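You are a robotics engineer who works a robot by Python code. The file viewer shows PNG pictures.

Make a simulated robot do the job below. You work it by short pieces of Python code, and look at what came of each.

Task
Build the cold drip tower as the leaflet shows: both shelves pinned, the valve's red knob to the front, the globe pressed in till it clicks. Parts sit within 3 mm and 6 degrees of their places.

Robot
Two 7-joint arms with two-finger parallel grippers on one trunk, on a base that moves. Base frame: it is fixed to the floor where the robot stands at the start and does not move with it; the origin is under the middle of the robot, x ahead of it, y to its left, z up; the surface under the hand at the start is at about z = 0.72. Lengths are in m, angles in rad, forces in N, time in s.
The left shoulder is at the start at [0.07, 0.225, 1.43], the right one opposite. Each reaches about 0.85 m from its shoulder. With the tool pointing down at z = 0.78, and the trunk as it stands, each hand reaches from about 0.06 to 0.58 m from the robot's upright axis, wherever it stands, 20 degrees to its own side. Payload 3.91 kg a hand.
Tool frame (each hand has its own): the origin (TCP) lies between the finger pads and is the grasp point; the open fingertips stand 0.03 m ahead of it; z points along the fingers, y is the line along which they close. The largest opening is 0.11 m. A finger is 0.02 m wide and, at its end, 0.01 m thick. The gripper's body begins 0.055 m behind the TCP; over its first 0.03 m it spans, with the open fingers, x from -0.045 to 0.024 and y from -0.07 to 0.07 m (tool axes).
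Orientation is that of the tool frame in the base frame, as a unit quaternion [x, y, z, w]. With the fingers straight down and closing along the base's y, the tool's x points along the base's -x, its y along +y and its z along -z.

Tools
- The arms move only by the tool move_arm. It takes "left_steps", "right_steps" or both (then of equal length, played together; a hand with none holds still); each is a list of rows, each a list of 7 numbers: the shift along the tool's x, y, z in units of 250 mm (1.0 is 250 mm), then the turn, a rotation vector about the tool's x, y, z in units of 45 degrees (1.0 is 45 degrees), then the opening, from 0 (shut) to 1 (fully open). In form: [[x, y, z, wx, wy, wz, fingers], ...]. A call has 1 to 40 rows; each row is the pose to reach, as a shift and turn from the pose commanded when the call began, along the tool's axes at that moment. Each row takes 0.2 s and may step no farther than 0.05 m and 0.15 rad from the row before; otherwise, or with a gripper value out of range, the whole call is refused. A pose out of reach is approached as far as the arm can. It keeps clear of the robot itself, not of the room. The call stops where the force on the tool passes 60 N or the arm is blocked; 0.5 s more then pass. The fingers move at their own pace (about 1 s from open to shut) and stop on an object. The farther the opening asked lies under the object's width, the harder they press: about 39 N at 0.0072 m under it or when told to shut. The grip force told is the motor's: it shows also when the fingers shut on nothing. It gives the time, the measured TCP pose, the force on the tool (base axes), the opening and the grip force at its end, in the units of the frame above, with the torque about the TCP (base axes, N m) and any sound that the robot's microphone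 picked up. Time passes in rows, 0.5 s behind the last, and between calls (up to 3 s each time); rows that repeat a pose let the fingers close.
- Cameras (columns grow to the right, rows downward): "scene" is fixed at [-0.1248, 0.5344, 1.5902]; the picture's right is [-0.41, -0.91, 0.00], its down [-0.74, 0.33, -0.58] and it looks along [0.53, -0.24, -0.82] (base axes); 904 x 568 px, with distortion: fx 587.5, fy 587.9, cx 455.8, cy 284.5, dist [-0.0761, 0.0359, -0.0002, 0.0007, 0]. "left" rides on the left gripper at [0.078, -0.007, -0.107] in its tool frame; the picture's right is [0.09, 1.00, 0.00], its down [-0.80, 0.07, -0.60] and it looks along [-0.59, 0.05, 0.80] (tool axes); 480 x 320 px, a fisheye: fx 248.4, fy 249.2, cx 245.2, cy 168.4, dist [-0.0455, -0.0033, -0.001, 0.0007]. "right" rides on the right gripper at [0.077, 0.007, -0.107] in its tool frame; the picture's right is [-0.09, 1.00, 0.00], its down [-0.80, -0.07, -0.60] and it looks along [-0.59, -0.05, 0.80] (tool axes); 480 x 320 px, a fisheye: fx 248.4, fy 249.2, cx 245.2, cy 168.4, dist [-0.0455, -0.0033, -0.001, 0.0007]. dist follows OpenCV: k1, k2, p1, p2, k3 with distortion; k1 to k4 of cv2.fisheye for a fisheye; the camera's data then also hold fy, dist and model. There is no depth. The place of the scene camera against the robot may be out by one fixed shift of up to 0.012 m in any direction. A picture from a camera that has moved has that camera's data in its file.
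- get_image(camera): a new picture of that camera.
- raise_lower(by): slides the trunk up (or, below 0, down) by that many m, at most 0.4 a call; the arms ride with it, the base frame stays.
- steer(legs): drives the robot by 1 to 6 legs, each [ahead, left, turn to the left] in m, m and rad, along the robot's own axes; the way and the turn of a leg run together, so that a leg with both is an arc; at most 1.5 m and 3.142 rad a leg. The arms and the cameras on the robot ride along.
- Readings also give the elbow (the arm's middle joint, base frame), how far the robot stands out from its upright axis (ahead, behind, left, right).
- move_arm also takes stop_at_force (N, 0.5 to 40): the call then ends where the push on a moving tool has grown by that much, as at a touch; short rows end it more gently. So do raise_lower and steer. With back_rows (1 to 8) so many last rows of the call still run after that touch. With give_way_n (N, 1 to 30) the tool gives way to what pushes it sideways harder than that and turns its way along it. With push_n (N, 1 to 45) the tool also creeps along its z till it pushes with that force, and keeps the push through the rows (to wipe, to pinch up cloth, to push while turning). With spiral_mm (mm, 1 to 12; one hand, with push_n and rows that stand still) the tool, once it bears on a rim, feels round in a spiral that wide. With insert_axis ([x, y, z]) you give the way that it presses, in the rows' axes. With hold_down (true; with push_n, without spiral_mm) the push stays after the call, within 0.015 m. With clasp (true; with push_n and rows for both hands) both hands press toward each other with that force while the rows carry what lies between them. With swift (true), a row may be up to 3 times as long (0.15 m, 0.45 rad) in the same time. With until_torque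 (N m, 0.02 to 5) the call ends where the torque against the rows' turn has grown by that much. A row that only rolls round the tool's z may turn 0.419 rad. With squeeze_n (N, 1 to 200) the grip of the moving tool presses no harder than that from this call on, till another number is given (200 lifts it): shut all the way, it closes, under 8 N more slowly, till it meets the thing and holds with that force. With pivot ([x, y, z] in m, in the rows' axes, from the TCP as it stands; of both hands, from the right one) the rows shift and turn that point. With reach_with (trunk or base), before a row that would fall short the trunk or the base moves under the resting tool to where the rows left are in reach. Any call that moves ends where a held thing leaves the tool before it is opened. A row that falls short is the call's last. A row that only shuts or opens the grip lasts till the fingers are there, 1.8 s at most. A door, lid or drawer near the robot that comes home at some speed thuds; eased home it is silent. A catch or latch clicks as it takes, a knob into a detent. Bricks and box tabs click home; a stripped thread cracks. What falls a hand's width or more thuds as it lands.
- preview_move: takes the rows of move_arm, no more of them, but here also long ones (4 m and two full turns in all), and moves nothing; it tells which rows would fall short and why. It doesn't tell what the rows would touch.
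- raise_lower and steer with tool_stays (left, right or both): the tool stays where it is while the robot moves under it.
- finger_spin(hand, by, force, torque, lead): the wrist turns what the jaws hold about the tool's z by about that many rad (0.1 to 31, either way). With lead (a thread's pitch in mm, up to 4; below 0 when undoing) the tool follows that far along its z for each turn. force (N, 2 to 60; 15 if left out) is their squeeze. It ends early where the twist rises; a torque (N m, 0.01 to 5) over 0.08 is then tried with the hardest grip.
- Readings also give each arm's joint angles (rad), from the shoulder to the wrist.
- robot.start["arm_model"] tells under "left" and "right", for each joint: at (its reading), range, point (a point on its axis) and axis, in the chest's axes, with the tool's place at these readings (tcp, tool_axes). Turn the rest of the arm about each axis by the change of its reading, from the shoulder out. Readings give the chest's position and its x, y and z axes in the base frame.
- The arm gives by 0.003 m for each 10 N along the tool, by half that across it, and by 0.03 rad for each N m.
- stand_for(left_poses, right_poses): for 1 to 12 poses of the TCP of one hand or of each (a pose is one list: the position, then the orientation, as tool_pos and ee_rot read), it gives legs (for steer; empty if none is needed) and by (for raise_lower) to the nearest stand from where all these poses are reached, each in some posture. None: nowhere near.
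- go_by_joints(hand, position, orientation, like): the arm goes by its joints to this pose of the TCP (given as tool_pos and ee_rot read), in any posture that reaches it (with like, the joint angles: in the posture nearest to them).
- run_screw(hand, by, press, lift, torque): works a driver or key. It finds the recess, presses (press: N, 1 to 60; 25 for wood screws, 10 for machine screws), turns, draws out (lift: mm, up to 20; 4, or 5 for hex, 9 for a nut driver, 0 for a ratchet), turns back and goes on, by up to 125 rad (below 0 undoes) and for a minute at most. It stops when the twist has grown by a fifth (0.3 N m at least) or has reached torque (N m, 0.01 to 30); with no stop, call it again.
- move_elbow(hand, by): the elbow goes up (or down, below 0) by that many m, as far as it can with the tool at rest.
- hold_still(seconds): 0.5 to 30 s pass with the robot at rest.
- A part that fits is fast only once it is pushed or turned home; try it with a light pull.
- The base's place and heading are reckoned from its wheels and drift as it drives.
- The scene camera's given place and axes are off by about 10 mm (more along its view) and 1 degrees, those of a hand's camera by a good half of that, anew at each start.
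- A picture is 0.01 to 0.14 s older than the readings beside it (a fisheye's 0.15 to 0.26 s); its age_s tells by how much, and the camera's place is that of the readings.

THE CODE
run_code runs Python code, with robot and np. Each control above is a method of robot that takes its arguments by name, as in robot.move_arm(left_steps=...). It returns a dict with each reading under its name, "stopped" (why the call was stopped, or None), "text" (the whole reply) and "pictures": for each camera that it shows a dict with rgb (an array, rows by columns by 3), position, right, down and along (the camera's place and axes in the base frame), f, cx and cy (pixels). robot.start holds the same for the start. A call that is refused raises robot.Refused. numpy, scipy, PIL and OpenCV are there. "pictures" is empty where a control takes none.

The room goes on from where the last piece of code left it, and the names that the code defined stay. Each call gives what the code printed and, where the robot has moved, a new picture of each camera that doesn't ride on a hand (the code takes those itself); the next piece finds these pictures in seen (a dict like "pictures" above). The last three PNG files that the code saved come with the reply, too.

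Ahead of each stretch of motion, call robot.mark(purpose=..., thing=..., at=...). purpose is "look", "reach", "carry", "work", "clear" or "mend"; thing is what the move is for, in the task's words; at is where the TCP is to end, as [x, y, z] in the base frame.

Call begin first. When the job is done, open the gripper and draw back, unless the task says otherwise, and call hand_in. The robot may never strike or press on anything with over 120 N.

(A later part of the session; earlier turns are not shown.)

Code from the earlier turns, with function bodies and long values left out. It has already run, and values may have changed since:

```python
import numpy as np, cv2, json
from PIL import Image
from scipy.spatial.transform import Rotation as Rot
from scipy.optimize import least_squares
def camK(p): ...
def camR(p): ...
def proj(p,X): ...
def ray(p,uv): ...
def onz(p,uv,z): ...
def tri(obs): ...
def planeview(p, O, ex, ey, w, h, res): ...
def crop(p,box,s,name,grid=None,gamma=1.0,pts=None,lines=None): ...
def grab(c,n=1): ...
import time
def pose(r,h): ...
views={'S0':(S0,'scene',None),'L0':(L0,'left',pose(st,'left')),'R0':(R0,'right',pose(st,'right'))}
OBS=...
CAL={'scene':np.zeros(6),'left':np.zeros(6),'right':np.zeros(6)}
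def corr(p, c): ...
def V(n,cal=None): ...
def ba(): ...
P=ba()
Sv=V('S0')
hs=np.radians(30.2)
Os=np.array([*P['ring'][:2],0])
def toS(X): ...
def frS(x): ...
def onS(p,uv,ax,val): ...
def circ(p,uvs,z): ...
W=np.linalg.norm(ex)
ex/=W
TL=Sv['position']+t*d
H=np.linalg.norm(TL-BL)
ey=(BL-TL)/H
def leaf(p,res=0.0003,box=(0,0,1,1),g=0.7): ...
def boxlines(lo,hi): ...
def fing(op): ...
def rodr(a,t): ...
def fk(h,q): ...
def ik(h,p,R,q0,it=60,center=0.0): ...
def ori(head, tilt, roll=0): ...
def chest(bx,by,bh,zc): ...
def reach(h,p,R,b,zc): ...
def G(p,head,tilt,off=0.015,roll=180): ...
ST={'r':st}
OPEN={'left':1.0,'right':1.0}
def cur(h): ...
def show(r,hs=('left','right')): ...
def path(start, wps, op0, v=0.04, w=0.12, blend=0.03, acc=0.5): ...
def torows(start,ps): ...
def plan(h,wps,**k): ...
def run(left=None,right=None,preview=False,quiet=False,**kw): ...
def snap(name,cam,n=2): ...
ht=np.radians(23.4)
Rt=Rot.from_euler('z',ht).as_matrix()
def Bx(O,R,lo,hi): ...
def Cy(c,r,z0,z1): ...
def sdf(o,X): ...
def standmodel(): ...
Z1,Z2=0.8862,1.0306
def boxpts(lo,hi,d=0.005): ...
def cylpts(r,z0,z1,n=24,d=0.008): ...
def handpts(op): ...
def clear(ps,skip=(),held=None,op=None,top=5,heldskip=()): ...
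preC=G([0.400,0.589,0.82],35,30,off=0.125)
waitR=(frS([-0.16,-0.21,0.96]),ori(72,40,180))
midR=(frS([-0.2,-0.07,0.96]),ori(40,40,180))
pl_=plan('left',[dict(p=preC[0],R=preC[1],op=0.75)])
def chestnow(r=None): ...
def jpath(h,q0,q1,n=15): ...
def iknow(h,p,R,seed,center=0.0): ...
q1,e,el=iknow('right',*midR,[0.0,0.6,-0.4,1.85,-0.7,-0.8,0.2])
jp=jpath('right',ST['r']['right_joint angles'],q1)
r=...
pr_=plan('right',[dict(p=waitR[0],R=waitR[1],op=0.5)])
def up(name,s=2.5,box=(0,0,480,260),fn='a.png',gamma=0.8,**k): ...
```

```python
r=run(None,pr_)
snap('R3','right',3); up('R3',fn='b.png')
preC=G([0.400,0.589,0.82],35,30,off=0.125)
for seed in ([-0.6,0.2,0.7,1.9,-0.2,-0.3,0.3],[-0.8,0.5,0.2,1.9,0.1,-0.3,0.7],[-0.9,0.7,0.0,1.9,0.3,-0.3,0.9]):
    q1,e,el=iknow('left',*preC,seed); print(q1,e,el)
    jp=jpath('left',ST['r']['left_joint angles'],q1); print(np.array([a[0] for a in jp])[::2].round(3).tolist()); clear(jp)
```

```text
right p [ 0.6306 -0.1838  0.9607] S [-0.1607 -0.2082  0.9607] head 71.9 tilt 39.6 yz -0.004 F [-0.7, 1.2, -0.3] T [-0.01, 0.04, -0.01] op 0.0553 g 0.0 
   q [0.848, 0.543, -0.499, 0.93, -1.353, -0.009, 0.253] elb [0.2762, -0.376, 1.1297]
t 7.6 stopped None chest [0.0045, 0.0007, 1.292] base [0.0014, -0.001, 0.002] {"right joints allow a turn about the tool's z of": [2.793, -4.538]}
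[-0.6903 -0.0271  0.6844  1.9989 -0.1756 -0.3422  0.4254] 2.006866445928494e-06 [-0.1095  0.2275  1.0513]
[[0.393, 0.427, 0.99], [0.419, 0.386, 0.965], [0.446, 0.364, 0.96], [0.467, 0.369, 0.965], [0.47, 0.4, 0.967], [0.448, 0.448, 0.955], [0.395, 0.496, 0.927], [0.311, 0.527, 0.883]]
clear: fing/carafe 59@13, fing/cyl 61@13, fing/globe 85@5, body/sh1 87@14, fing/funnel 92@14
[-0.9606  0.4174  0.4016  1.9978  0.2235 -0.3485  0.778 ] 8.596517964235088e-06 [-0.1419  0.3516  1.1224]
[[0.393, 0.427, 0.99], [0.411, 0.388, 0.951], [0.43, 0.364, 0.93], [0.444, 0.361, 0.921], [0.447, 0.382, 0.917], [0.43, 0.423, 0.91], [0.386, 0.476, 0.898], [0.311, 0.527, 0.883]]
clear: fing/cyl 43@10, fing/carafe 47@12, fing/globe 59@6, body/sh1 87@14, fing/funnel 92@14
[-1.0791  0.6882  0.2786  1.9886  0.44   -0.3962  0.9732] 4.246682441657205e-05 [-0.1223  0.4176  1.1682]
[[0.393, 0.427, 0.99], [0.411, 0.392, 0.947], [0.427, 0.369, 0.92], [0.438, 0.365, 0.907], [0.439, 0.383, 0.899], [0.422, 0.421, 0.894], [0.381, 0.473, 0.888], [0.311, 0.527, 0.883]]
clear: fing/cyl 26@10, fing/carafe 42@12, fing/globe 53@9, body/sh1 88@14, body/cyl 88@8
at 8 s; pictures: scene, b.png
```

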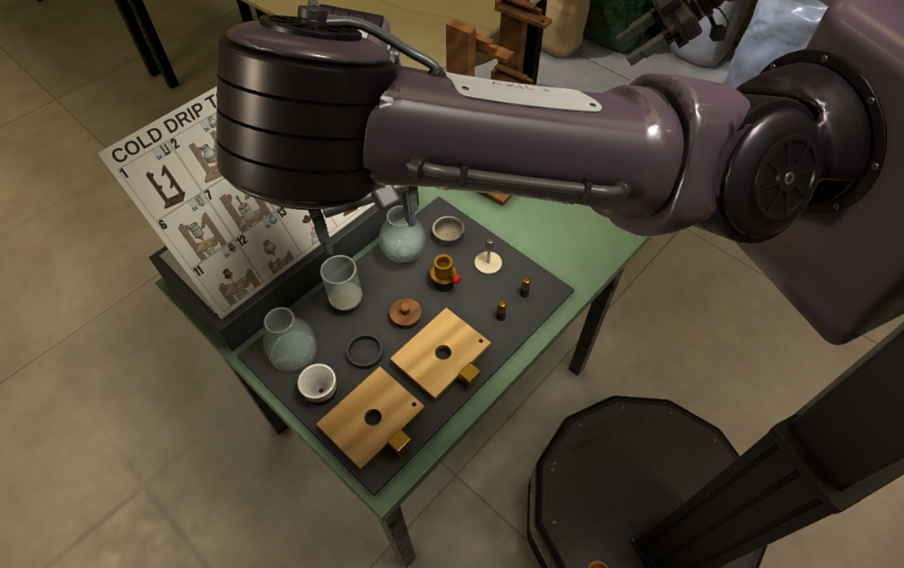

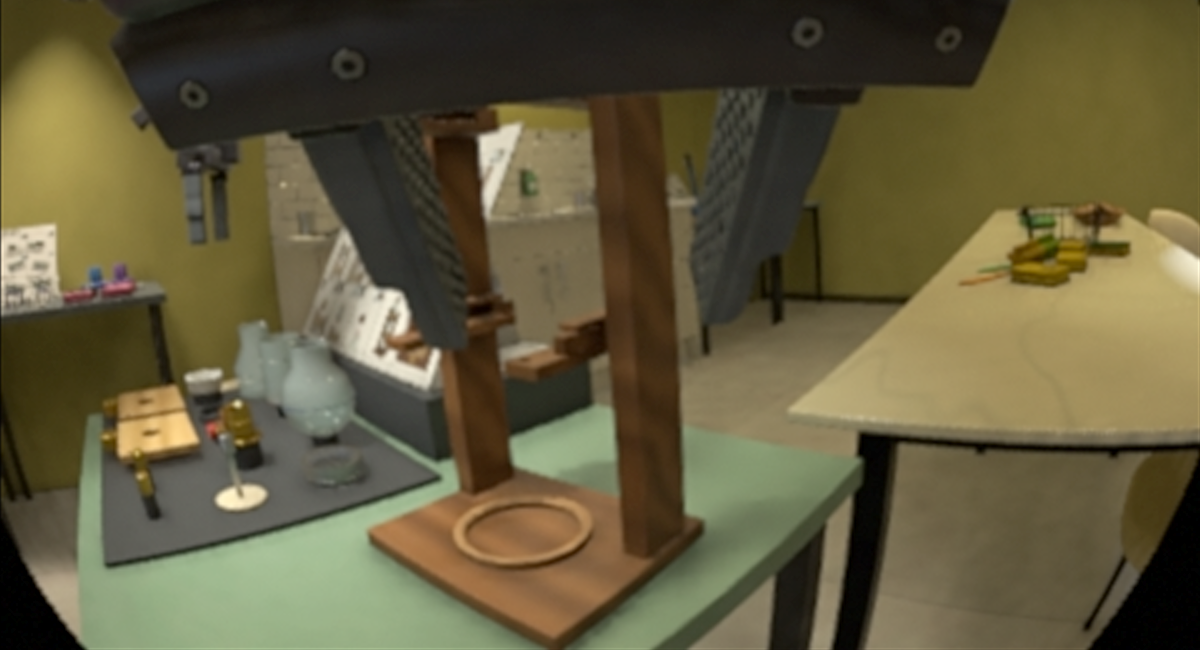

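```python
robot.mark(purpose='reach',thing='carafe',at=[0.39,0.582,0.828])
pl_=plan('left',[dict(p=preC[0],R=preC[1],op=0.75)]); clear(pl_); run(pl_,preview=True)
r=run(pl_); snap('L2','left',3); up('L2'); snap('S2','scene',2)
```

```text
clear: fing/cyl 72@9, fing/carafe 78@9, body/sh1 87@11, fing/funnel 92@11, body/sh2 97@11
12 rows: every row is in reach
left p [0.3096 0.5248 0.8839] S [-0.0817  0.5657  0.8839] head 34.9 tilt 30.0 yz 0.001 F [0.3, 0.4, -0.3] T [-0.01, 0.03, 0.04] op 0.0823 g 0.1 
   q [-0.113, 1.607, -1.349, 1.969, 1.07, -0.737, 1.545] elb [0.0744, 0.5265, 1.2807]
t 11.6 stopped None chest [0.0039, 0.001, 1.2866] base [0.0014, -0.001, 0.002] {"left joints allow a turn about the tool's z of": [4.538, -1.396]}
at 12 s; pictures: scene, a.png
```

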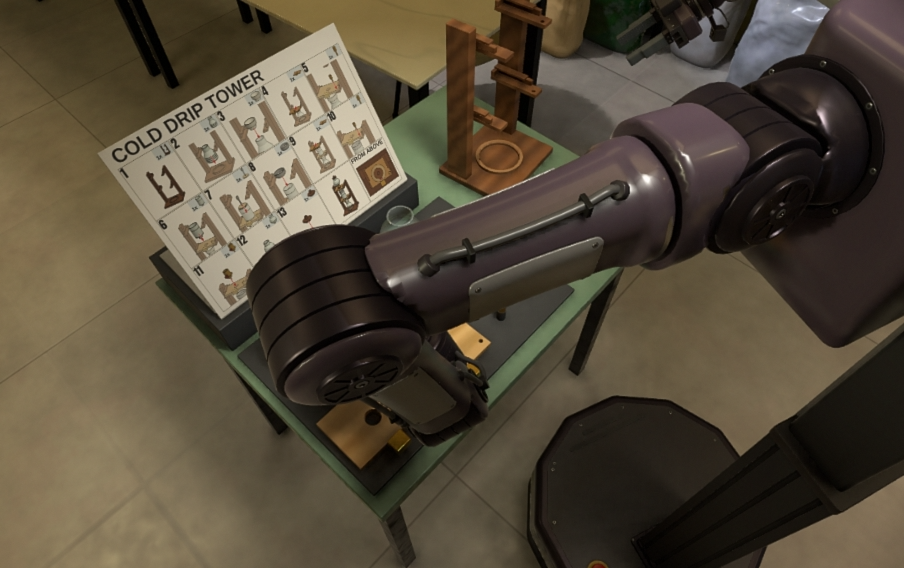

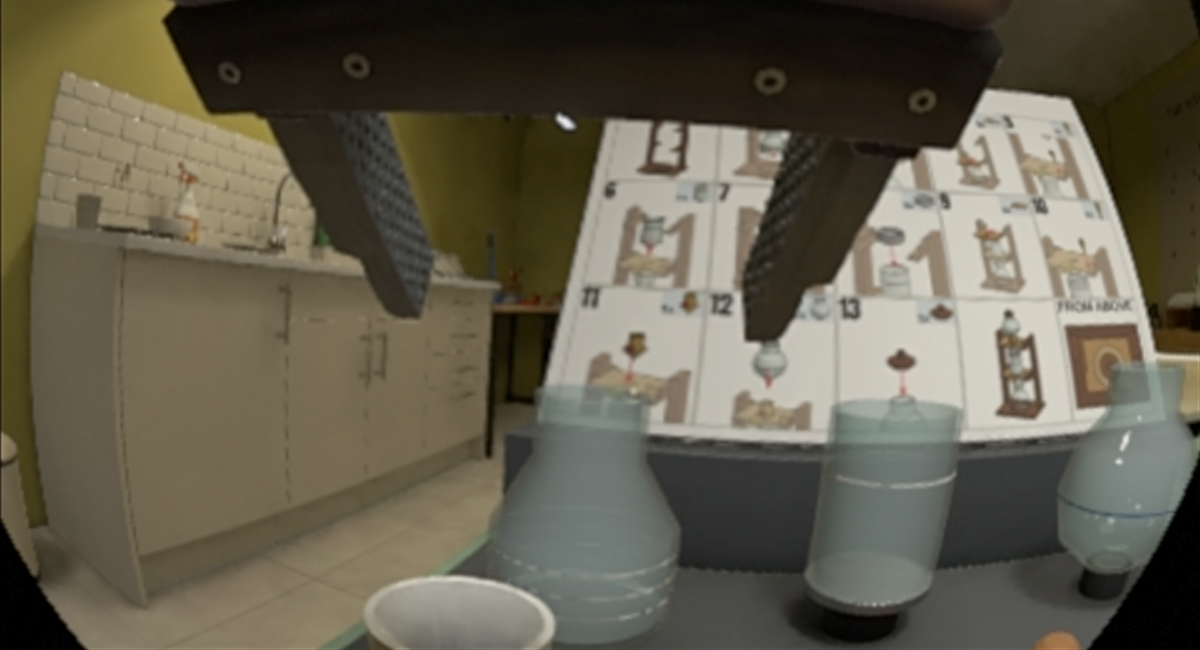

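```python
Image.fromarray(leaf(V('S2'),0.00025,box=(0.4,0.08,1,0.7))).save('c.png')
from scipy.ndimage import map_coordinates, gaussian_filter
VOP={'L0':0.11,'R0':0.11,'L1':0.11,'R1':0.11,'R2':0.11,'R3':0.0553,'L2':0.0823}
def snap(name,cam,n=2):
    p=grab(cam,n); views[name]=(p,cam,None if cam=='scene' else cur(cam))
    if cam!='scene': VOP[name]=ST['r'][cam+'_opening']
    return V(name)
PAR=dict(zt=0.7235,mx=0.377,my=0.3885,mh=ht,mw=0.2445,md=0.167,mz=0.7257,
 sx=Os[0],sy=Os[1],sh=hs,bu0=-0.073,bu1=0.085,bw=0.096,bz=0.7373,rro=0.049,rri=0.041,rz=0.7435,pu0=0.021,pu1=0.067,pv0=0.073,pv1=0.093,pz=1.06,
 ru0=-0.04,ru1=0.062,rv0=0.049,rv1=0.073,z1=Z1,z2=Z2,rth=0.007,hu=-0.03,hv=-0.0565,hr=0.0035,
 s1x=0.2309,s1y=0.5081,s1h=ht,s2x=0.2898,s2y=0.3673,s2h=ht,sw=0.066,su0=-0.045,su1=0.055,sz=0.7482,sth=0.01,shr=0.0127,spu=-0.0307,spv=-0.057,spr=0.0033)
for k,rr in dict(carafe=0.022,funnel=0.0282,cyl=0.028,globe=0.0218,sieve=0.0292,disc=0.026,lid=0.027,valve=0.0164).items():
    PAR.update({k+'x':P[k][0],k+'y':P[k][1],k+'z':P[k][2],k+'r':rr})
def RZ(h): c,s=np.cos(h),np.sin(h); return np.array([[c,-s,0],[s,c,0],[0,0,1.]])
def boxes(a):
    B={}
    B['mat']=([a['mx'],a['my'],0],a['mh'],(-a['md'],-a['mw'],a['zt']),(a['md'],a['mw'],a['mz']))
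    O=[a['sx'],a['sy'],0]; h=a['sh']
    B['base']=(O,h,(a['bu0'],-a['bw'],a['zt']),(a['bu1'],a['bw'],a['bz']))
    B['postL']=(O,h,(a['pu0'],a['pv0'],a['bz']),(a['pu1'],a['pv1'],a['pz'])); B['postR']=(O,h,(a['pu0'],-a['pv1'],a['bz']),(a['pu1'],-a['pv0'],a['pz']))
    for i in '12':
        z=a['z'+i]
        B['rail%sL'%i]=(O,h,(a['ru0'],a['rv0'],z-a['rth']),(a['ru1'],a['rv1'],z)); B['rail%sR'%i]=(O,h,(a['ru0'],-a['rv1'],z-a['rth']),(a['ru1'],-a['rv0'],z))
        B['shelf'+i]=([a['s%sx'%i],a['s%sy'%i],0],a['s%sh'%i],(a['su0'],-a['sw'],a['sz']-a['sth']),(a['su1'],a['sw'],a['sz']))
    return B
def circles(a):
    C={}
    O=np.array([a['sx'],a['sy'],0]); R=RZ(a['sh'])
    C['ring']=([a['sx'],a['sy'],a['rz']],(a['rro']+a['rri'])/2,'ridge')
    for i in '12':
        O2=np.array([a['s%sx'%i],a['s%sy'%i],a['sz']])
        C['shole'+i]=(O2,a['shr'],'edge'); C['spin'+i]=(O2+RZ(a['s%sh'%i])@[a['spu'],a['spv'],0],a['spr'],'edge')
        C['hole'+i]=(O+R@[a['hu'],a['hv'],a['z'+i]],a['hr'],'edge')
    for k in ('carafe','funnel','cyl','globe','sieve','disc','lid','valve'):
        C[k]=([a[k+'x'],a[k+'y'],a[k+'z']],a[k+'r'],'edge' if k in('disc','lid','valve') else 'ridge')
    return C
EDG=[(ax,s1,s2) for ax in range(3) for s1 in (0,1) for s2 in (0,1)]
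def edgepts(b,e,t):
    O,h,lo,hi=b; ax,s1,s2=e; o=[i for i in range(3) if i!=ax]; X=np.zeros((len(t),3)); lh=(lo,hi)
    X[:,ax]=lo[ax]+(hi[ax]-lo[ax])*t; X[:,o[0]]=lh[s1][o[0]]; X[:,o[1]]=lh[s2][o[1]]
    return X@RZ(h).T+O
def circpts(c,t): return np.asarray(c[0])+c[1]*np.stack([np.cos(t),np.sin(t),0*t],1)
def rayhit(c,X,O,R,lo,hi,eps=0.0015):
    a=(c-O)@R; d=(X-O)@R-a; L=np.linalg.norm(d,axis=1); d=np.where(np.abs(d)<1e-12,1e-12,d)
    t1=(np.array(lo)-a)/d; t2=(np.array(hi)-a)/d; tn=np.minimum(t1,t2).max(1); tf=np.maximum(t1,t2).min(1)
    return (tn<tf)&(tf>0)&(tn<1-eps/L)
def visible(n,v,X,B,self_=None,extra=()):
    c=v['position']; uv=proj(v,X); Hh,Ww=v['rgb'].shape[:2]
    ok=(uv[:,0]>4)&(uv[:,0]<Ww-5)&(uv[:,1]>4)&(uv[:,1]<Hh-5)&((X-c)@v['along']>0.01)
    for k,(O,h,lo,hi) in B.items():
        if k!=self_ and k!='mat': ok&=~rayhit(c,X,np.array(O),RZ(h),np.array(lo)+0.0004,np.array(hi)-0.0004)
    if views[n][2] is not None:
        ok&=np.hypot(uv[:,0]-v['cx'],uv[:,1]-v['cy'])<245
        p,R=views[n][2]; o=VOP[n]/2
        for lo,hi in [((-0.013,o-0.003,-0.08),(0.013,o+0.018,0.033)),((-0.013,-o-0.018,-0.08),(0.013,-o+0.003,0.033)),((-0.045,-0.062,-0.1),(0.025,0.062,-0.052))]:
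            ok&=~rayhit(c,X,p,R,lo,hi)
    for O,R,lo,hi in extra: ok&=~rayhit(c,X,np.array(O),R,lo,hi)
    return ok
GC={}
def gimg(n):
    if n not in GC: GC[n]=gaussian_filter(np.sqrt(views[n][0]['rgb'].astype(float)/255)*255,(0.5,0.5,0))
    return GC[n]
def search(n,uv,nr,kind,rng,wid=1.5):
    I=gimg(n); s=np.arange(-rng-3,rng+3.01,0.25); tg=np.stack([nr[:,1],-nr[:,0]],1); pr=0
    for o in (-1,0,1):
        q=uv[:,None]+s[None,:,None]*nr[:,None]+o*0.8*tg[:,None]
        pr=pr+np.stack([map_coordinates(I[...,c],[q[...,1],q[...,0]],order=1,mode='nearest') for c in range(3)],-1)/3
    k=np.arange(12,len(s)-12)
    if kind=='edge': g=np.linalg.norm(pr[:,k+3]-pr[:,k-3],axis=2)/1.5
    else:
        w=int(np.clip(round(wid*4),4,12)); m=pr.mean(2); g=np.minimum(m[:,k]-m[:,k+w],m[:,k]-m[:,k-w])*0.5+0.25*(2*m[:,k]-m[:,k+w]-m[:,k-w])
    j=np.argmax(g*np.exp(-0.5*(s[k]/(rng*1.0))**2),1); ar=np.arange(len(j))
    for it in range(8):
        jc=np.clip(j,1,len(k)-2); j=np.where(g[ar,jc+1]>g[ar,jc],jc+1,np.where(g[ar,jc-1]>g[ar,jc],jc-1,jc))
    ok=(j>0)&(j<len(k)-1); j=np.clip(j,1,len(k)-2); a,b,c=g[ar,j-1],g[ar,j],g[ar,j+1]
    off=s[k][j]+0.25*np.clip(0.5*(a-c)/np.minimum(a-2*b+c,-1e-6),-1,1)
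    return off,np.where(ok,b,0)
USE={}  # view -> set of names left out
def measure(n,a,rng,v=None):
    v=v or V(n); B=boxes(a); C=circles(a); M=[]; c=v['position']; skip=USE.get(n,set())
    B={k:b for k,b in B.items() if k not in skip}
    for k,b in B.items():
        O,h,lo,hi=b; cl=(c-O)@RZ(h)
        for e in EDG:
            ax,s1,s2=e; o=[i for i in range(3) if i!=ax]
            fr=[(cl[i]>hi[i]) if s else (cl[i]<lo[i]) for i,s in zip(o,(s1,s2))]
            if not any(fr): continue
            if k=='mat' and (all(fr) or ax==2): continue
            if k.startswith('shelf') and (ax==2 or s2==0): continue
            Lp=np.linalg.norm(np.diff(proj(v,edgepts(b,e,np.linspace(0,1,9))),axis=0),axis=1).sum()
            if Lp<6: continue
            m=min(0.3,2.5/Lp); t=np.linspace(m,1-m,int(np.clip(Lp/4,2,25))); X=edgepts(b,e,t); ok=visible(n,v,X,B,k,EXTRA.get(n,()))
            if ok.sum(): M.append([k,e,t[ok],X[ok],edgepts(b,e,t[ok]+1e-3),'edge',0])
    for k,cc in C.items():
        if k in skip or c[2]<cc[0][2]+0.01: continue
        px=cc[1]/np.linalg.norm(c-cc[0])*v['f']
        t=np.linspace(0,2*np.pi,int(np.clip(px*2,8,40)),endpoint=False); X=circpts(cc,t); ok=visible(n,v,X,B,None,EXTRA.get(n,()))
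        if ok.sum()>3: M.append([k,None,t[ok],X[ok],circpts(cc,t[ok]+1e-3),cc[2],px/cc[1]*(0.007 if k=='ring' else 0.003)])
    out=[]
    for k,e,t,X,X2,kind,wid in M:
        uv=proj(v,X); tg=proj(v,X2)-uv; tg/=np.linalg.norm(tg,axis=1,keepdims=True); nr=np.stack([-tg[:,1],tg[:,0]],1)
        off,g=search(n,uv,nr,kind,min(rng,1.5) if k[:4] in('spin','hole') else rng,wid); ok=g>3
        if ok.sum(): out.append((n,k,e,t[ok],(uv+off[:,None]*nr)[ok],nr[ok],np.clip(g[ok]/12,0.3,1)))
    return out
EXTRA={}
def overlay(n,a=None,M=None,**k):
    a=a or PAR; v=V(n); B=boxes(a); C=circles(a); L=[];pts=[]
    for m in (M or measure(n,a,2.0)):
        if m[0]!=n: continue
        X=edgepts(B[m[1]],m[2],m[3]) if m[2] else circpts(C[m[1]],m[3]); q=proj(v,X); pts+=list(q)
    return np.array(pts)
c=np.mean([onz(Sv,u,0.7257) for u in [(573.8,289.5),(237.0,355.5)]],0); d=(onz(Sv,(237.0,355.5),0.7257)-onz(Sv,(573.8,289.5),0.7257))@Rt; print(c,d)
PAR.update(mx=c[0],my=c[1],md=d[0]/2,mw=d[1]/2)
up('L2',pts=overlay('L2')); up('R2',pts=overlay('R2'),fn='b.png')
```

```text
[0.3766 0.3886 0.7257] [0.3323 0.487  0.    ]
at 12 s; pictures: c.png, a.png, b.png
```

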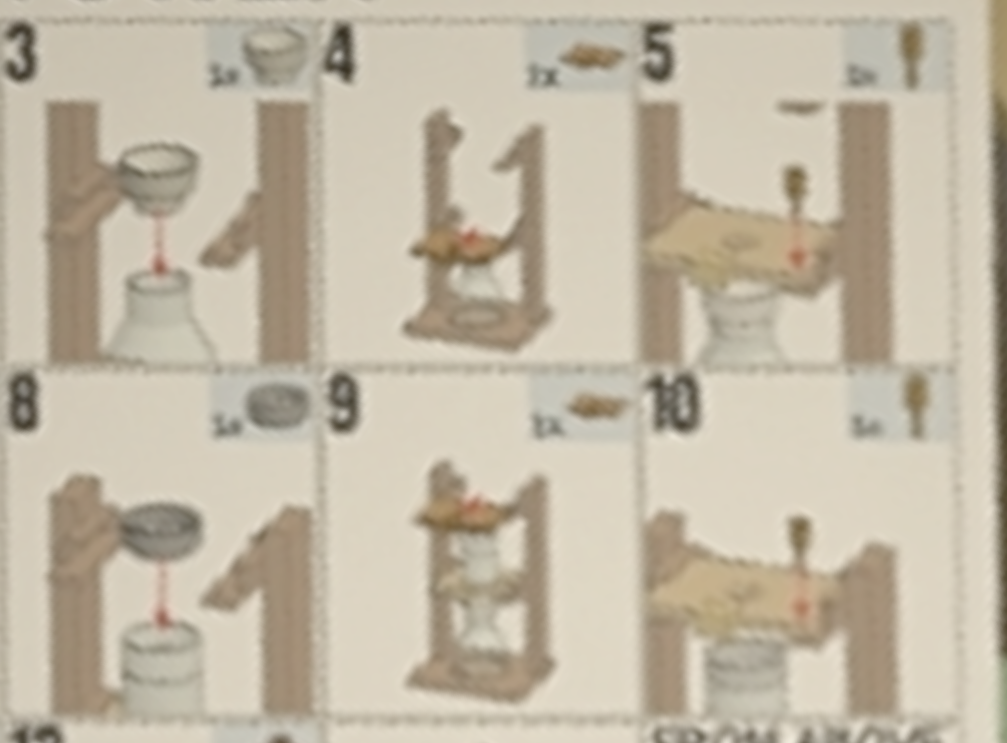

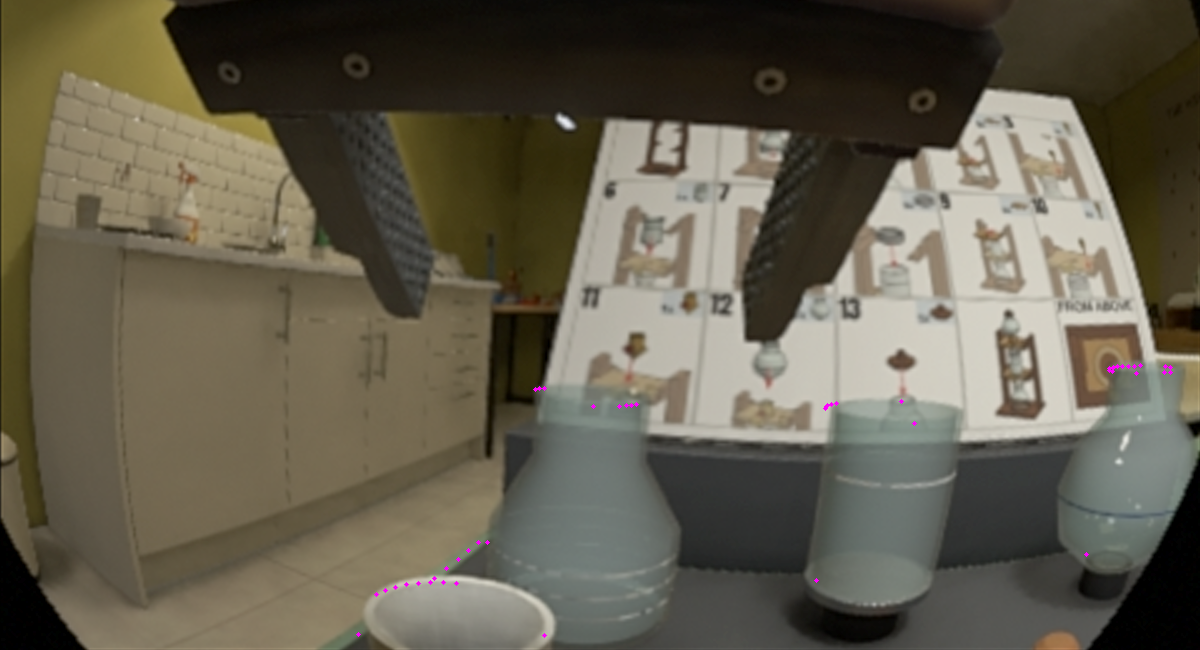

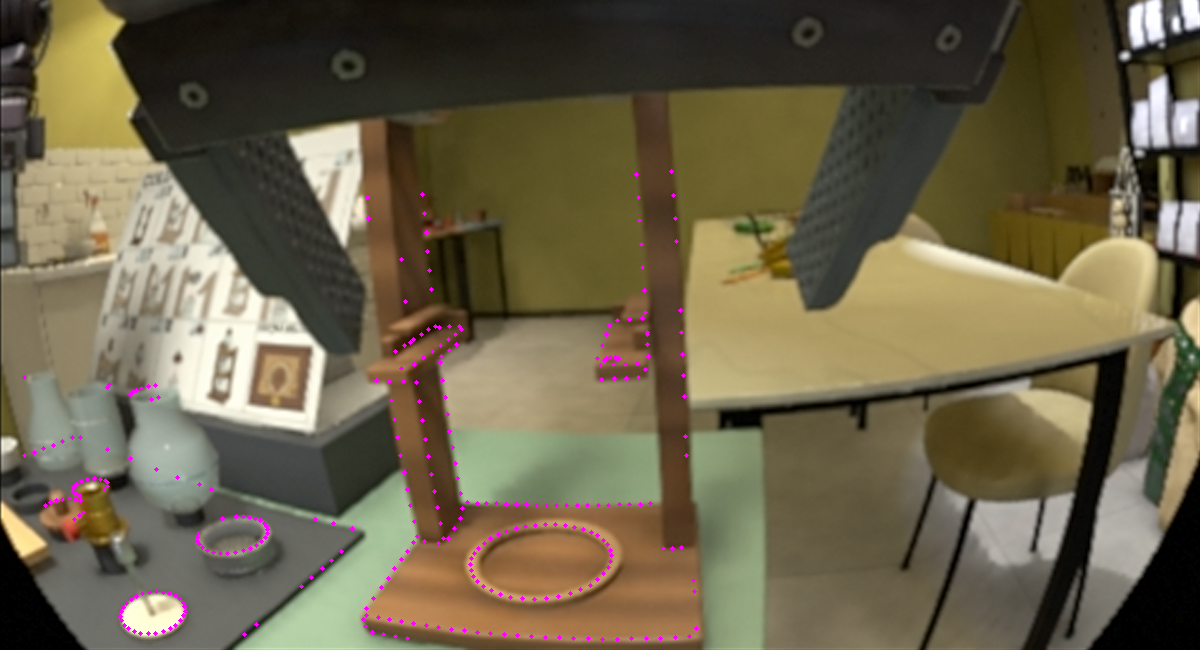

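```python
from scipy.sparse import lil_matrix
PAR.update(fw=0.01,fz=0.03,fo=0.0)
DV={}
def V(n,cal=None,dv=None):
    cal=cal or CAL; dv=DV if dv is None else dv
    c=cal[views[n][1]]
    if n in dv: c=c+dv[n]
    return corr(views[n][0],c)
def fingerpts(n,a,e,t):
    s,kind=e; p,R=views[n][2]; o=VOP[n]/2+a['fo']
    if kind=='long': X=np.stack([-a['fw']+0*t,s*o+0*t,-0.02+0.044*t],1)
    elif kind=='tip': X=np.stack([-0.006+0.012*t,s*o+0*t,a['fz']+0*t],1)
    return X@R.T+p
def measure_f(n,a,rng):
    v=corr(views[n][0],CAL[views[n][1]]); out=[]
    for e in [(1,'long'),(-1,'long'),(1,'tip'),(-1,'tip')]:
        t=np.linspace(0,1,12 if e[1]=='long' else 5); uv=proj(v,fingerpts(n,a,e,t)); tg=proj(v,fingerpts(n,a,e,t+1e-3))-uv; tg/=np.linalg.norm(tg,axis=1,keepdims=True); nr=np.stack([-tg[:,1],tg[:,0]],1)
        off,g=search(n,uv,nr,'edge',rng); ok=g>8
        if ok.sum(): out.append((n,'finger',e,t[ok],(uv+off[:,None]*nr)[ok],nr[ok],0.7*np.ones(ok.sum())))
    return out
# leaflet patches
def leafmatch(n,ref='S2',res=0.001):
    va,vb=V(ref),V(n); w,h=int(W/res),int(H/res)
    A=cv2.GaussianBlur(planeview(va,TL,ex,ey,w,h,res).mean(2).astype(np.float32),(0,0),1.2); Bm=cv2.GaussianBlur(planeview(vb,TL,ex,ey,w,h,res).mean(2).astype(np.float32),(0,0),0.8); out={}
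    for i in range(5):
        for j in range(3):
            if j==2 and i<3: continue
            x,y=int(48+80*i),int(75+87*j); hw=30
            Xc=np.array([TL+ex*(x+a)*res+ey*(y+b)*res for a in(-hw,0,hw) for b in(-hw,0,hw)])
            if not visible(n,vb,Xc,{k:b for k,b in boxes(PAR).items()},None).all(): continue
            m=cv2.matchTemplate(Bm[y-hw-6:y+hw+7,x-hw-6:x+hw+7],A[y-hw:y+hw+1,x-hw:x+hw+1],cv2.TM_CCOEFF_NORMED); b,a=np.unravel_index(m.argmax(),m.shape)
            if m.max()<0.8 or a in(0,12) or b in(0,12): continue
            dx=a-6+0.5*(m[b,a-1]-m[b,a+1])/(m[b,a-1]-2*m[b,a]+m[b,a+1]); dy=b-6+0.5*(m[b-1,a]-m[b+1,a])/(m[b-1,a]-2*m[b,a]+m[b+1,a])
            k='lf%d%d'%(i,j); OB2.setdefault(k,{ref:proj(va,TL+ex*x*res+ey*y*res)})[n]=proj(vb,TL+ex*(x+dx)*res+ey*(y+dy)*res); out[k]=(round(dx,1),round(dy,1),round(float(m.max()),2))
    print(n,out)
OB2={}
for n in ('L0','L2','R0','R2'): leafmatch(n)
for k in ('pinA','pinB','ftop','fhole'): OB2[k]=dict(OBS[k])
PAR0=dict(PAR)
FV=['S0','L0','R0','L1','R1','R2','R3','L2']; FING=['L0','R0','L1','R1','R2','R3','L2']
USE['L2']={'carafe','cyl','globe'}; USE['R2']={'carafe','cyl','globe','lid'}; USE['R3']={'carafe','cyl','globe','lid','valve','sieve','funnel','shole1','shole2','spin1','spin2'}
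def fit(rng,verbose=True):
    M=[]
    for n in FV: M+=measure(n,PAR,rng)
    for n in FING: M+=measure_f(n,PAR,rng+1.5)
    keys=list(PAR); hv=[n for n in FV if views[n][1]!='scene']; pn=list(OB2)
    X0=np.array([tri([(V(n),np.array(uv)) for n,uv in OB2[k].items()])[0] for k in pn])
    def unpack(x):
        cal={'scene':x[:6],'left':x[6:12],'right':x[12:18]}; o=18; a=dict(zip(keys,x[o:o+len(keys)])); o+=len(keys)
        dv={n:x[o+6*i:o+6*i+6] for i,n in enumerate(hv)}; o+=6*len(hv); return cal,a,dv,x[o:].reshape(-1,3)
    allv=set(FV)|{n for k in pn for n in OB2[k]}
    byv={n:[m for m in M if m[0]==n and m[1]!='finger'] for n in FV}
    cat={n:(np.concatenate([m[4] for m in byv[n]]),np.concatenate([m[5] for m in byv[n]]),np.concatenate([m[6] for m in byv[n]])) for n in FV}
    cache={}
    def pts(n,a,B,C):
        L=[]
        for i,m in enumerate(byv[n]):
            g=B[m[1]] if m[2] else C[m[1]]; key=(tuple(g[0]),)+tuple(g[1:])
            c=cache.get((n,i))
            if c is None or c[0]!=key:
                X=edgepts(g,m[2],m[3]) if m[2] else circpts(g,m[3])
                if c is None: cache[(n,i)]=(key,X)
            else: X=c[1]
            L.append(X)
        return np.concatenate(L)
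    def f(x,parts=False):
        cal,a,dv,Xp=unpack(x); B=boxes(a); C=circles(a); vs={n:V(n,cal,dv) for n in allv}; r=[]; pp={}
        for n in FV:
            uv,nr,w=cat[n]; e=((proj(vs[n],pts(n,a,B,C))-uv)*nr).sum(1); pp[n]=e; r.append(e*w/0.5)
        for m in M:
            if m[1]=='finger':
                e=((proj(corr(views[m[0]][0],cal[views[m[0]][1]]),fingerpts(m[0],a,m[2],m[3]))-m[4])*m[5]).sum(1); r.append(e*m[6]/0.7); pp[(m[0],m[2])]=e
        for k,X in zip(pn,Xp):
            for n,uv in OB2[k].items(): r.append((proj(vs[n],X)-uv)/0.25)
        r=np.concatenate(r); r=np.sign(r)*np.sqrt(np.log1p(r**2))
        pri=[x[:3]/0.008,x[3:6]/0.012,x[6:9]/0.003,x[9:12]/0.006,x[12:15]/0.003,x[15:18]/0.006,np.array([(a[k]-PAR0[k])/(0.02 if k in('mh','sh','s1h','s2h') else 0.0005 if k in('fw','fz') else 0.004) for k in keys])]
        for n in hv: pri+=[dv[n][:3]/0.0002,dv[n][3:]/0.0005]
        return pp if parts else np.concatenate([r]+pri)
    x=np.r_[CAL['scene'],CAL['left'],CAL['right'],[PAR[k] for k in keys],np.concatenate([DV.get(n,np.zeros(6)) for n in hv]),X0.ravel()]
    s=least_squares(f,x,x_scale=0.001,max_nfev=6)
    cal,a,dv,Xp=unpack(s.x); CAL.update(cal); PAR.update(a); DV.update(dv); P.update(dict(zip(pn,Xp)))
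    if verbose:
        pp=f(s.x,True); print({n:(len(pp[n]),round(float(np.median(np.abs(pp[n]))),2)) for n in FV}); print({k:round(float(np.median(e)),1) for k,e in pp.items() if isinstance(k,tuple)})
        print(CAL); print({k:round(float(v),4) for k,v in PAR.items()}); print({n:(d*1000).round(1).tolist() for n,d in DV.items()})
    return M
t=time.time(); M=fit(3,False); print(time.time()-t); M=fit(2.0)
```

```text
L0 {'lf32': (np.float64(0.0), np.float64(0.2), 0.99), 'lf42': (np.float64(-0.2), np.float64(0.1), 0.99)}
L2 {'lf31': (np.float64(4.8), np.float64(1.0), 0.99), 'lf32': (np.float64(4.7), np.float64(-1.4), 0.99), 'lf41': (np.float64(5.3), np.float64(0.4), 0.99)}
R0 {'lf32': (np.float64(-0.3), np.float64(-0.5), 0.98), 'lf42': (np.float64(-0.1), np.float64(-0.3), 0.99)}
R2 {'lf32': (np.float64(3.8), np.float64(1.8), 0.95)}
20.148189306259155
{'S0': (911, 0.1), 'L0': (402, 0.16), 'R0': (309, 0.12), 'L1': (399, 0.1), 'R1': (183, 0.11), 'R2': (344, 0.2), 'R3': (399, 0.21), 'L2': (46, 0.23)}
{('L0', (1, 'long')): 0.6, ('L0', (-1, 'long')): -1.2, ('L0', (1, 'tip')): -1.8, ('L0', (-1, 'tip')): -1.6, ('R0', (1, 'long')): 0.8, ('R0', (-1, 'long')): 0.3, ('R0', (-1, 'tip')): -0.7, ('L1', (1, 'long')): 0.3, ('L1', (-1, 'long')): 0.4, ('L1', (1, 'tip')): 0.6, ('L1', (-1, 'tip')): 0.5, ('R1', (1, 'long')): 0.4, ('R1', (-1, 'long')): -1.0, ('R1', (1, 'tip')): 3.4, ('R1', (-1, 'tip')): -1.8, ('R2', (1, 'long')): 1.7, ('R2', (-1, 'long')): 0.3, ('R2', (1, 'tip')): 1.3, ('R2', (-1, 'tip')): 0.6, ('R3', (1, 'long')): -0.6, ('R3', (-1, 'long')): 0.3, ('R3', (1, 'tip')): -1.1, ('R3', (-1, 'tip')): 1.2, ('L2', (1, 'long')): -0.8, ('L2', (-1, 'long')): 0.2, ('L2', (1, 'tip')): -0.2, ('L2', (-1, 'tip')): 0.0}
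{'scene': array([-0.0055,  0.0047,  0.0001, -0.0094,  0.0101,  0.0069]), 'left': array([-0.0016,  0.0002, -0.0025,  0.002 , -0.0016,  0.0102]), 'right': array([-0.0002,  0.    ,  0.0023, -0.0044, -0.0004,  0.0194])}
{'zt': 0.7238, 'mx': 0.3783, 'my': 0.3887, 'mh': 0.3968, 'mw': 0.2449, 'md': 0.1674, 'mz': 0.7261, 'sx': 0.6638, 'sy': 0.0742, 'sh': 0.5107, 'bu0': -0.0743, 'bu1': 0.0843, 'bw': 0.0976, 'bz': 0.7362, 'rro': 0.0494, 'rri': 0.0414, 'rz': 0.7449, 'pu0': 0.0188, 'pu1': 0.0642, 'pv0': 0.0747, 'pv1': 0.0939, 'pz': 1.0629, 'ru0': -0.0399, 'ru1': 0.0633, 'rv0': 0.0486, 'rv1': 0.0741, 'z1': 0.8844, 'z2': 1.0287, 'rth': 0.007, 'hu': -0.0299, 'hv': -0.0569, 'hr': 0.0031, 's1x': 0.2332, 's1y': 0.5098, 's1h': 0.3961, 's2x': 0.2903, 's2y': 0.3683, 's2h': 0.397, 'sw': 0.0663, 'su0': -0.0451, 'su1': 0.0551, 'sz': 0.75, 'sth': 0.01, 'shr': 0.0127, 'spu': -0.0309, 'spv': -0.0572, 'spr': 0.0028, 'carafex': 0.4035, 'carafey': 0.5884, 'carafez': 0.8303, 'carafer': 0.0212, 'funnelx': 0.3165, 'funnely': 0.5683, 'funnelz': 0.7688, 'funnelr': 0.027, 'cylx': 0.4578, 'cyly': 0.4763, 'cylz': 0.8292, 'cylr': 0.0272, 'globex': 0.5114, 'globey': 0.3475, 'globez': 0.8421, 'glober': 0.0212, 'sievex': 0.5245, 'sievey': 0.2529, 'sievez': 0.7506, 'siever': 0.0276, 'discx': 0.4331, 'discy': 0.2147, 'discz': 0.7337, 'discr': 0.0253, 'lidx': 0.3898, 'lidy': 0.3936, 'lidz': 0.7457, 'lidr': 0.0268, 'valvex': 0.4262, 'valvey': 0.3065, 'valvez': 0.7938, 'valver': 0.0163, 'fw': 0.0108, 'fz': 0.0302, 'fo': 0.0009}
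{'L0': [-0.4, -0.1, 0.0, 0.4, -1.0, 0.2], 'R0': [-0.2, -0.3, -0.1, 1.0, -0.5, -0.4], 'L1': [0.4, 0.4, 0.0, -0.9, 0.9, -0.4], 'R1': [-0.2, 0.1, 0.1, -0.3, -0.4, -0.1], 'R2': [0.4, 0.0, 0.2, -0.4, 0.7, 0.2], 'R3': [-0.0, 0.2, -0.1, -0.4, 0.1, 0.4], 'L2': [0.1, -0.3, -0.1, 0.5, 0.2, 0.2]}
at 12 s; pictures: none, as the robot has not moved
```

```python
M=fit(2.0)
def flines(n,op=None):
    p,R=views[n][2]; o=(op or VOP[n])/2; L=[]
    for s in (1,-1):
        L.append(np.array([[-0.01,s*o,-0.04],[-0.01,s*o,0.0],[-0.01,s*o,0.03],[0.01,s*o,0.03],[0.01,s*o,0],[0.01,s*o,-0.04]]))
        L.append(np.array([[0.01,s*o,0.03],[0.01,s*(o+0.01),0.03],[0.01,s*(o+0.01),0]]))
    v=corr(views[n][0],CAL[views[n][1]])
    return [proj(v,l@R.T+p) for l in L]
def ringl(n,c,r,z): return proj(V(n),circpts(([c[0],c[1],z],r),np.linspace(0,2*np.pi,40)))
def PC(k): return np.array([PAR[k+'x'],PAR[k+'y'],PAR[k+'z']])
ls=flines('L2')+[ringl('L2',PC(k),PAR[k+'r']+0.0015,PAR[k+'z']) for k in ('carafe','funnel','cyl','globe')]
up('L2',s=4,box=(0,0,345,200),lines=ls,gamma=0.7)
up('L1',s=4.5,box=(100,110,400,220),lines=flines('L1'),fn='b.png',gamma=0.6)
up('R2',s=4.5,box=(100,110,400,230),lines=flines('R2'),fn='c.png',gamma=0.6)
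```

```text
{'S0': (914, 0.1), 'L0': (411, 0.16), 'R0': (310, 0.11), 'L1': (414, 0.1), 'R1': (185, 0.12), 'R2': (347, 0.21), 'R3': (399, 0.21), 'L2': (46, 0.21)}
{('L0', (1, 'long')): -2.2, ('L0', (-1, 'long')): -1.2, ('L0', (1, 'tip')): -1.5, ('L0', (-1, 'tip')): -1.6, ('R0', (1, 'long')): 1.4, ('R0', (-1, 'long')): 0.3, ('R0', (1, 'tip')): -2.6, ('R0', (-1, 'tip')): -0.7, ('L1', (1, 'long')): 0.5, ('L1', (-1, 'long')): 0.3, ('L1', (1, 'tip')): 0.8, ('L1', (-1, 'tip')): 0.5, ('R1', (1, 'long')): 2.3, ('R1', (-1, 'long')): -1.1, ('R1', (1, 'tip')): -2.6, ('R1', (-1, 'tip')): -1.9, ('R2', (1, 'long')): -1.7, ('R2', (-1, 'long')): 0.3, ('R2', (1, 'tip')): 1.3, ('R2', (-1, 'tip')): 0.6, ('R3', (1, 'long')): -0.2, ('R3', (-1, 'long')): 0.3, ('R3', (1, 'tip')): -0.2, ('R3', (-1, 'tip')): 1.3, ('L2', (1, 'long')): -0.6, ('L2', (-1, 'long')): 0.1, ('L2', (1, 'tip')): 0.0, ('L2', (-1, 'tip')): 0.0}
{'scene': array([-0.005 ,  0.0046,  0.0001, -0.0093,  0.0096,  0.0066]), 'left': array([-0.0017,  0.0003, -0.0026,  0.0021, -0.0013,  0.0096]), 'right': array([-0.0005,  0.0001,  0.0026, -0.0045,  0.0005,  0.0193])}
{'zt': 0.724, 'mx': 0.3783, 'my': 0.3886, 'mh': 0.3974, 'mw': 0.2449, 'md': 0.1675, 'mz': 0.7262, 'sx': 0.6639, 'sy': 0.0742, 'sh': 0.511, 'bu0': -0.0743, 'bu1': 0.0844, 'bw': 0.0976, 'bz': 0.7364, 'rro': 0.0494, 'rri': 0.0414, 'rz': 0.7451, 'pu0': 0.0187, 'pu1': 0.0641, 'pv0': 0.0747, 'pv1': 0.0938, 'pz': 1.0631, 'ru0': -0.0399, 'ru1': 0.0633, 'rv0': 0.0486, 'rv1': 0.0741, 'z1': 0.8845, 'z2': 1.0289, 'rth': 0.0069, 'hu': -0.0299, 'hv': -0.057, 'hr': 0.0031, 's1x': 0.2332, 's1y': 0.5096, 's1h': 0.3966, 's2x': 0.2904, 's2y': 0.3681, 's2h': 0.3976, 'sw': 0.0663, 'su0': -0.0451, 'su1': 0.0551, 'sz': 0.75, 'sth': 0.01, 'shr': 0.0127, 'spu': -0.0309, 'spv': -0.0572, 'spr': 0.0028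, 'carafex': 0.4034, 'carafey': 0.5883, 'carafez': 0.8305, 'carafer': 0.0212, 'funnelx': 0.3164, 'funnely': 0.5682, 'funnelz': 0.769, 'funnelr': 0.027, 'cylx': 0.4577, 'cyly': 0.4763, 'cylz': 0.8293, 'cylr': 0.0272, 'globex': 0.5115, 'globey': 0.3474, 'globez': 0.8422, 'glober': 0.0212, 'sievex': 0.5246, 'sievey': 0.2529, 'sievez': 0.7507, 'siever': 0.0276, 'discx': 0.4333, 'discy': 0.2146, 'discz': 0.7338, 'discr': 0.0253, 'lidx': 0.3898, 'lidy': 0.3935, 'lidz': 0.7458, 'lidr': 0.0268, 'valvex': 0.4264, 'valvey': 0.3064, 'valvez': 0.7937, 'valver': 0.0163, 'fw': 0.0107, 'fz': 0.03, 'fo': 0.0009}
{'L0': [-0.5, -0.1, 0.1, 0.4, -1.1, 0.2], 'R0': [-0.2, -0.3, -0.1, 1.0, -0.5, -0.4], 'L1': [0.4, 0.4, 0.0, -0.9, 0.9, -0.5], 'R1': [-0.1, 0.1, 0.0, -0.4, -0.3, -0.1], 'R2': [0.4, -0.0, 0.2, -0.3, 0.8, 0.2], 'R3': [-0.0, 0.2, -0.1, -0.3, 0.1, 0.5], 'L2': [0.2, -0.3, -0.1, 0.5, 0.2, 0.3]}
at 12 s; pictures: a.png, b.png, c.png
```

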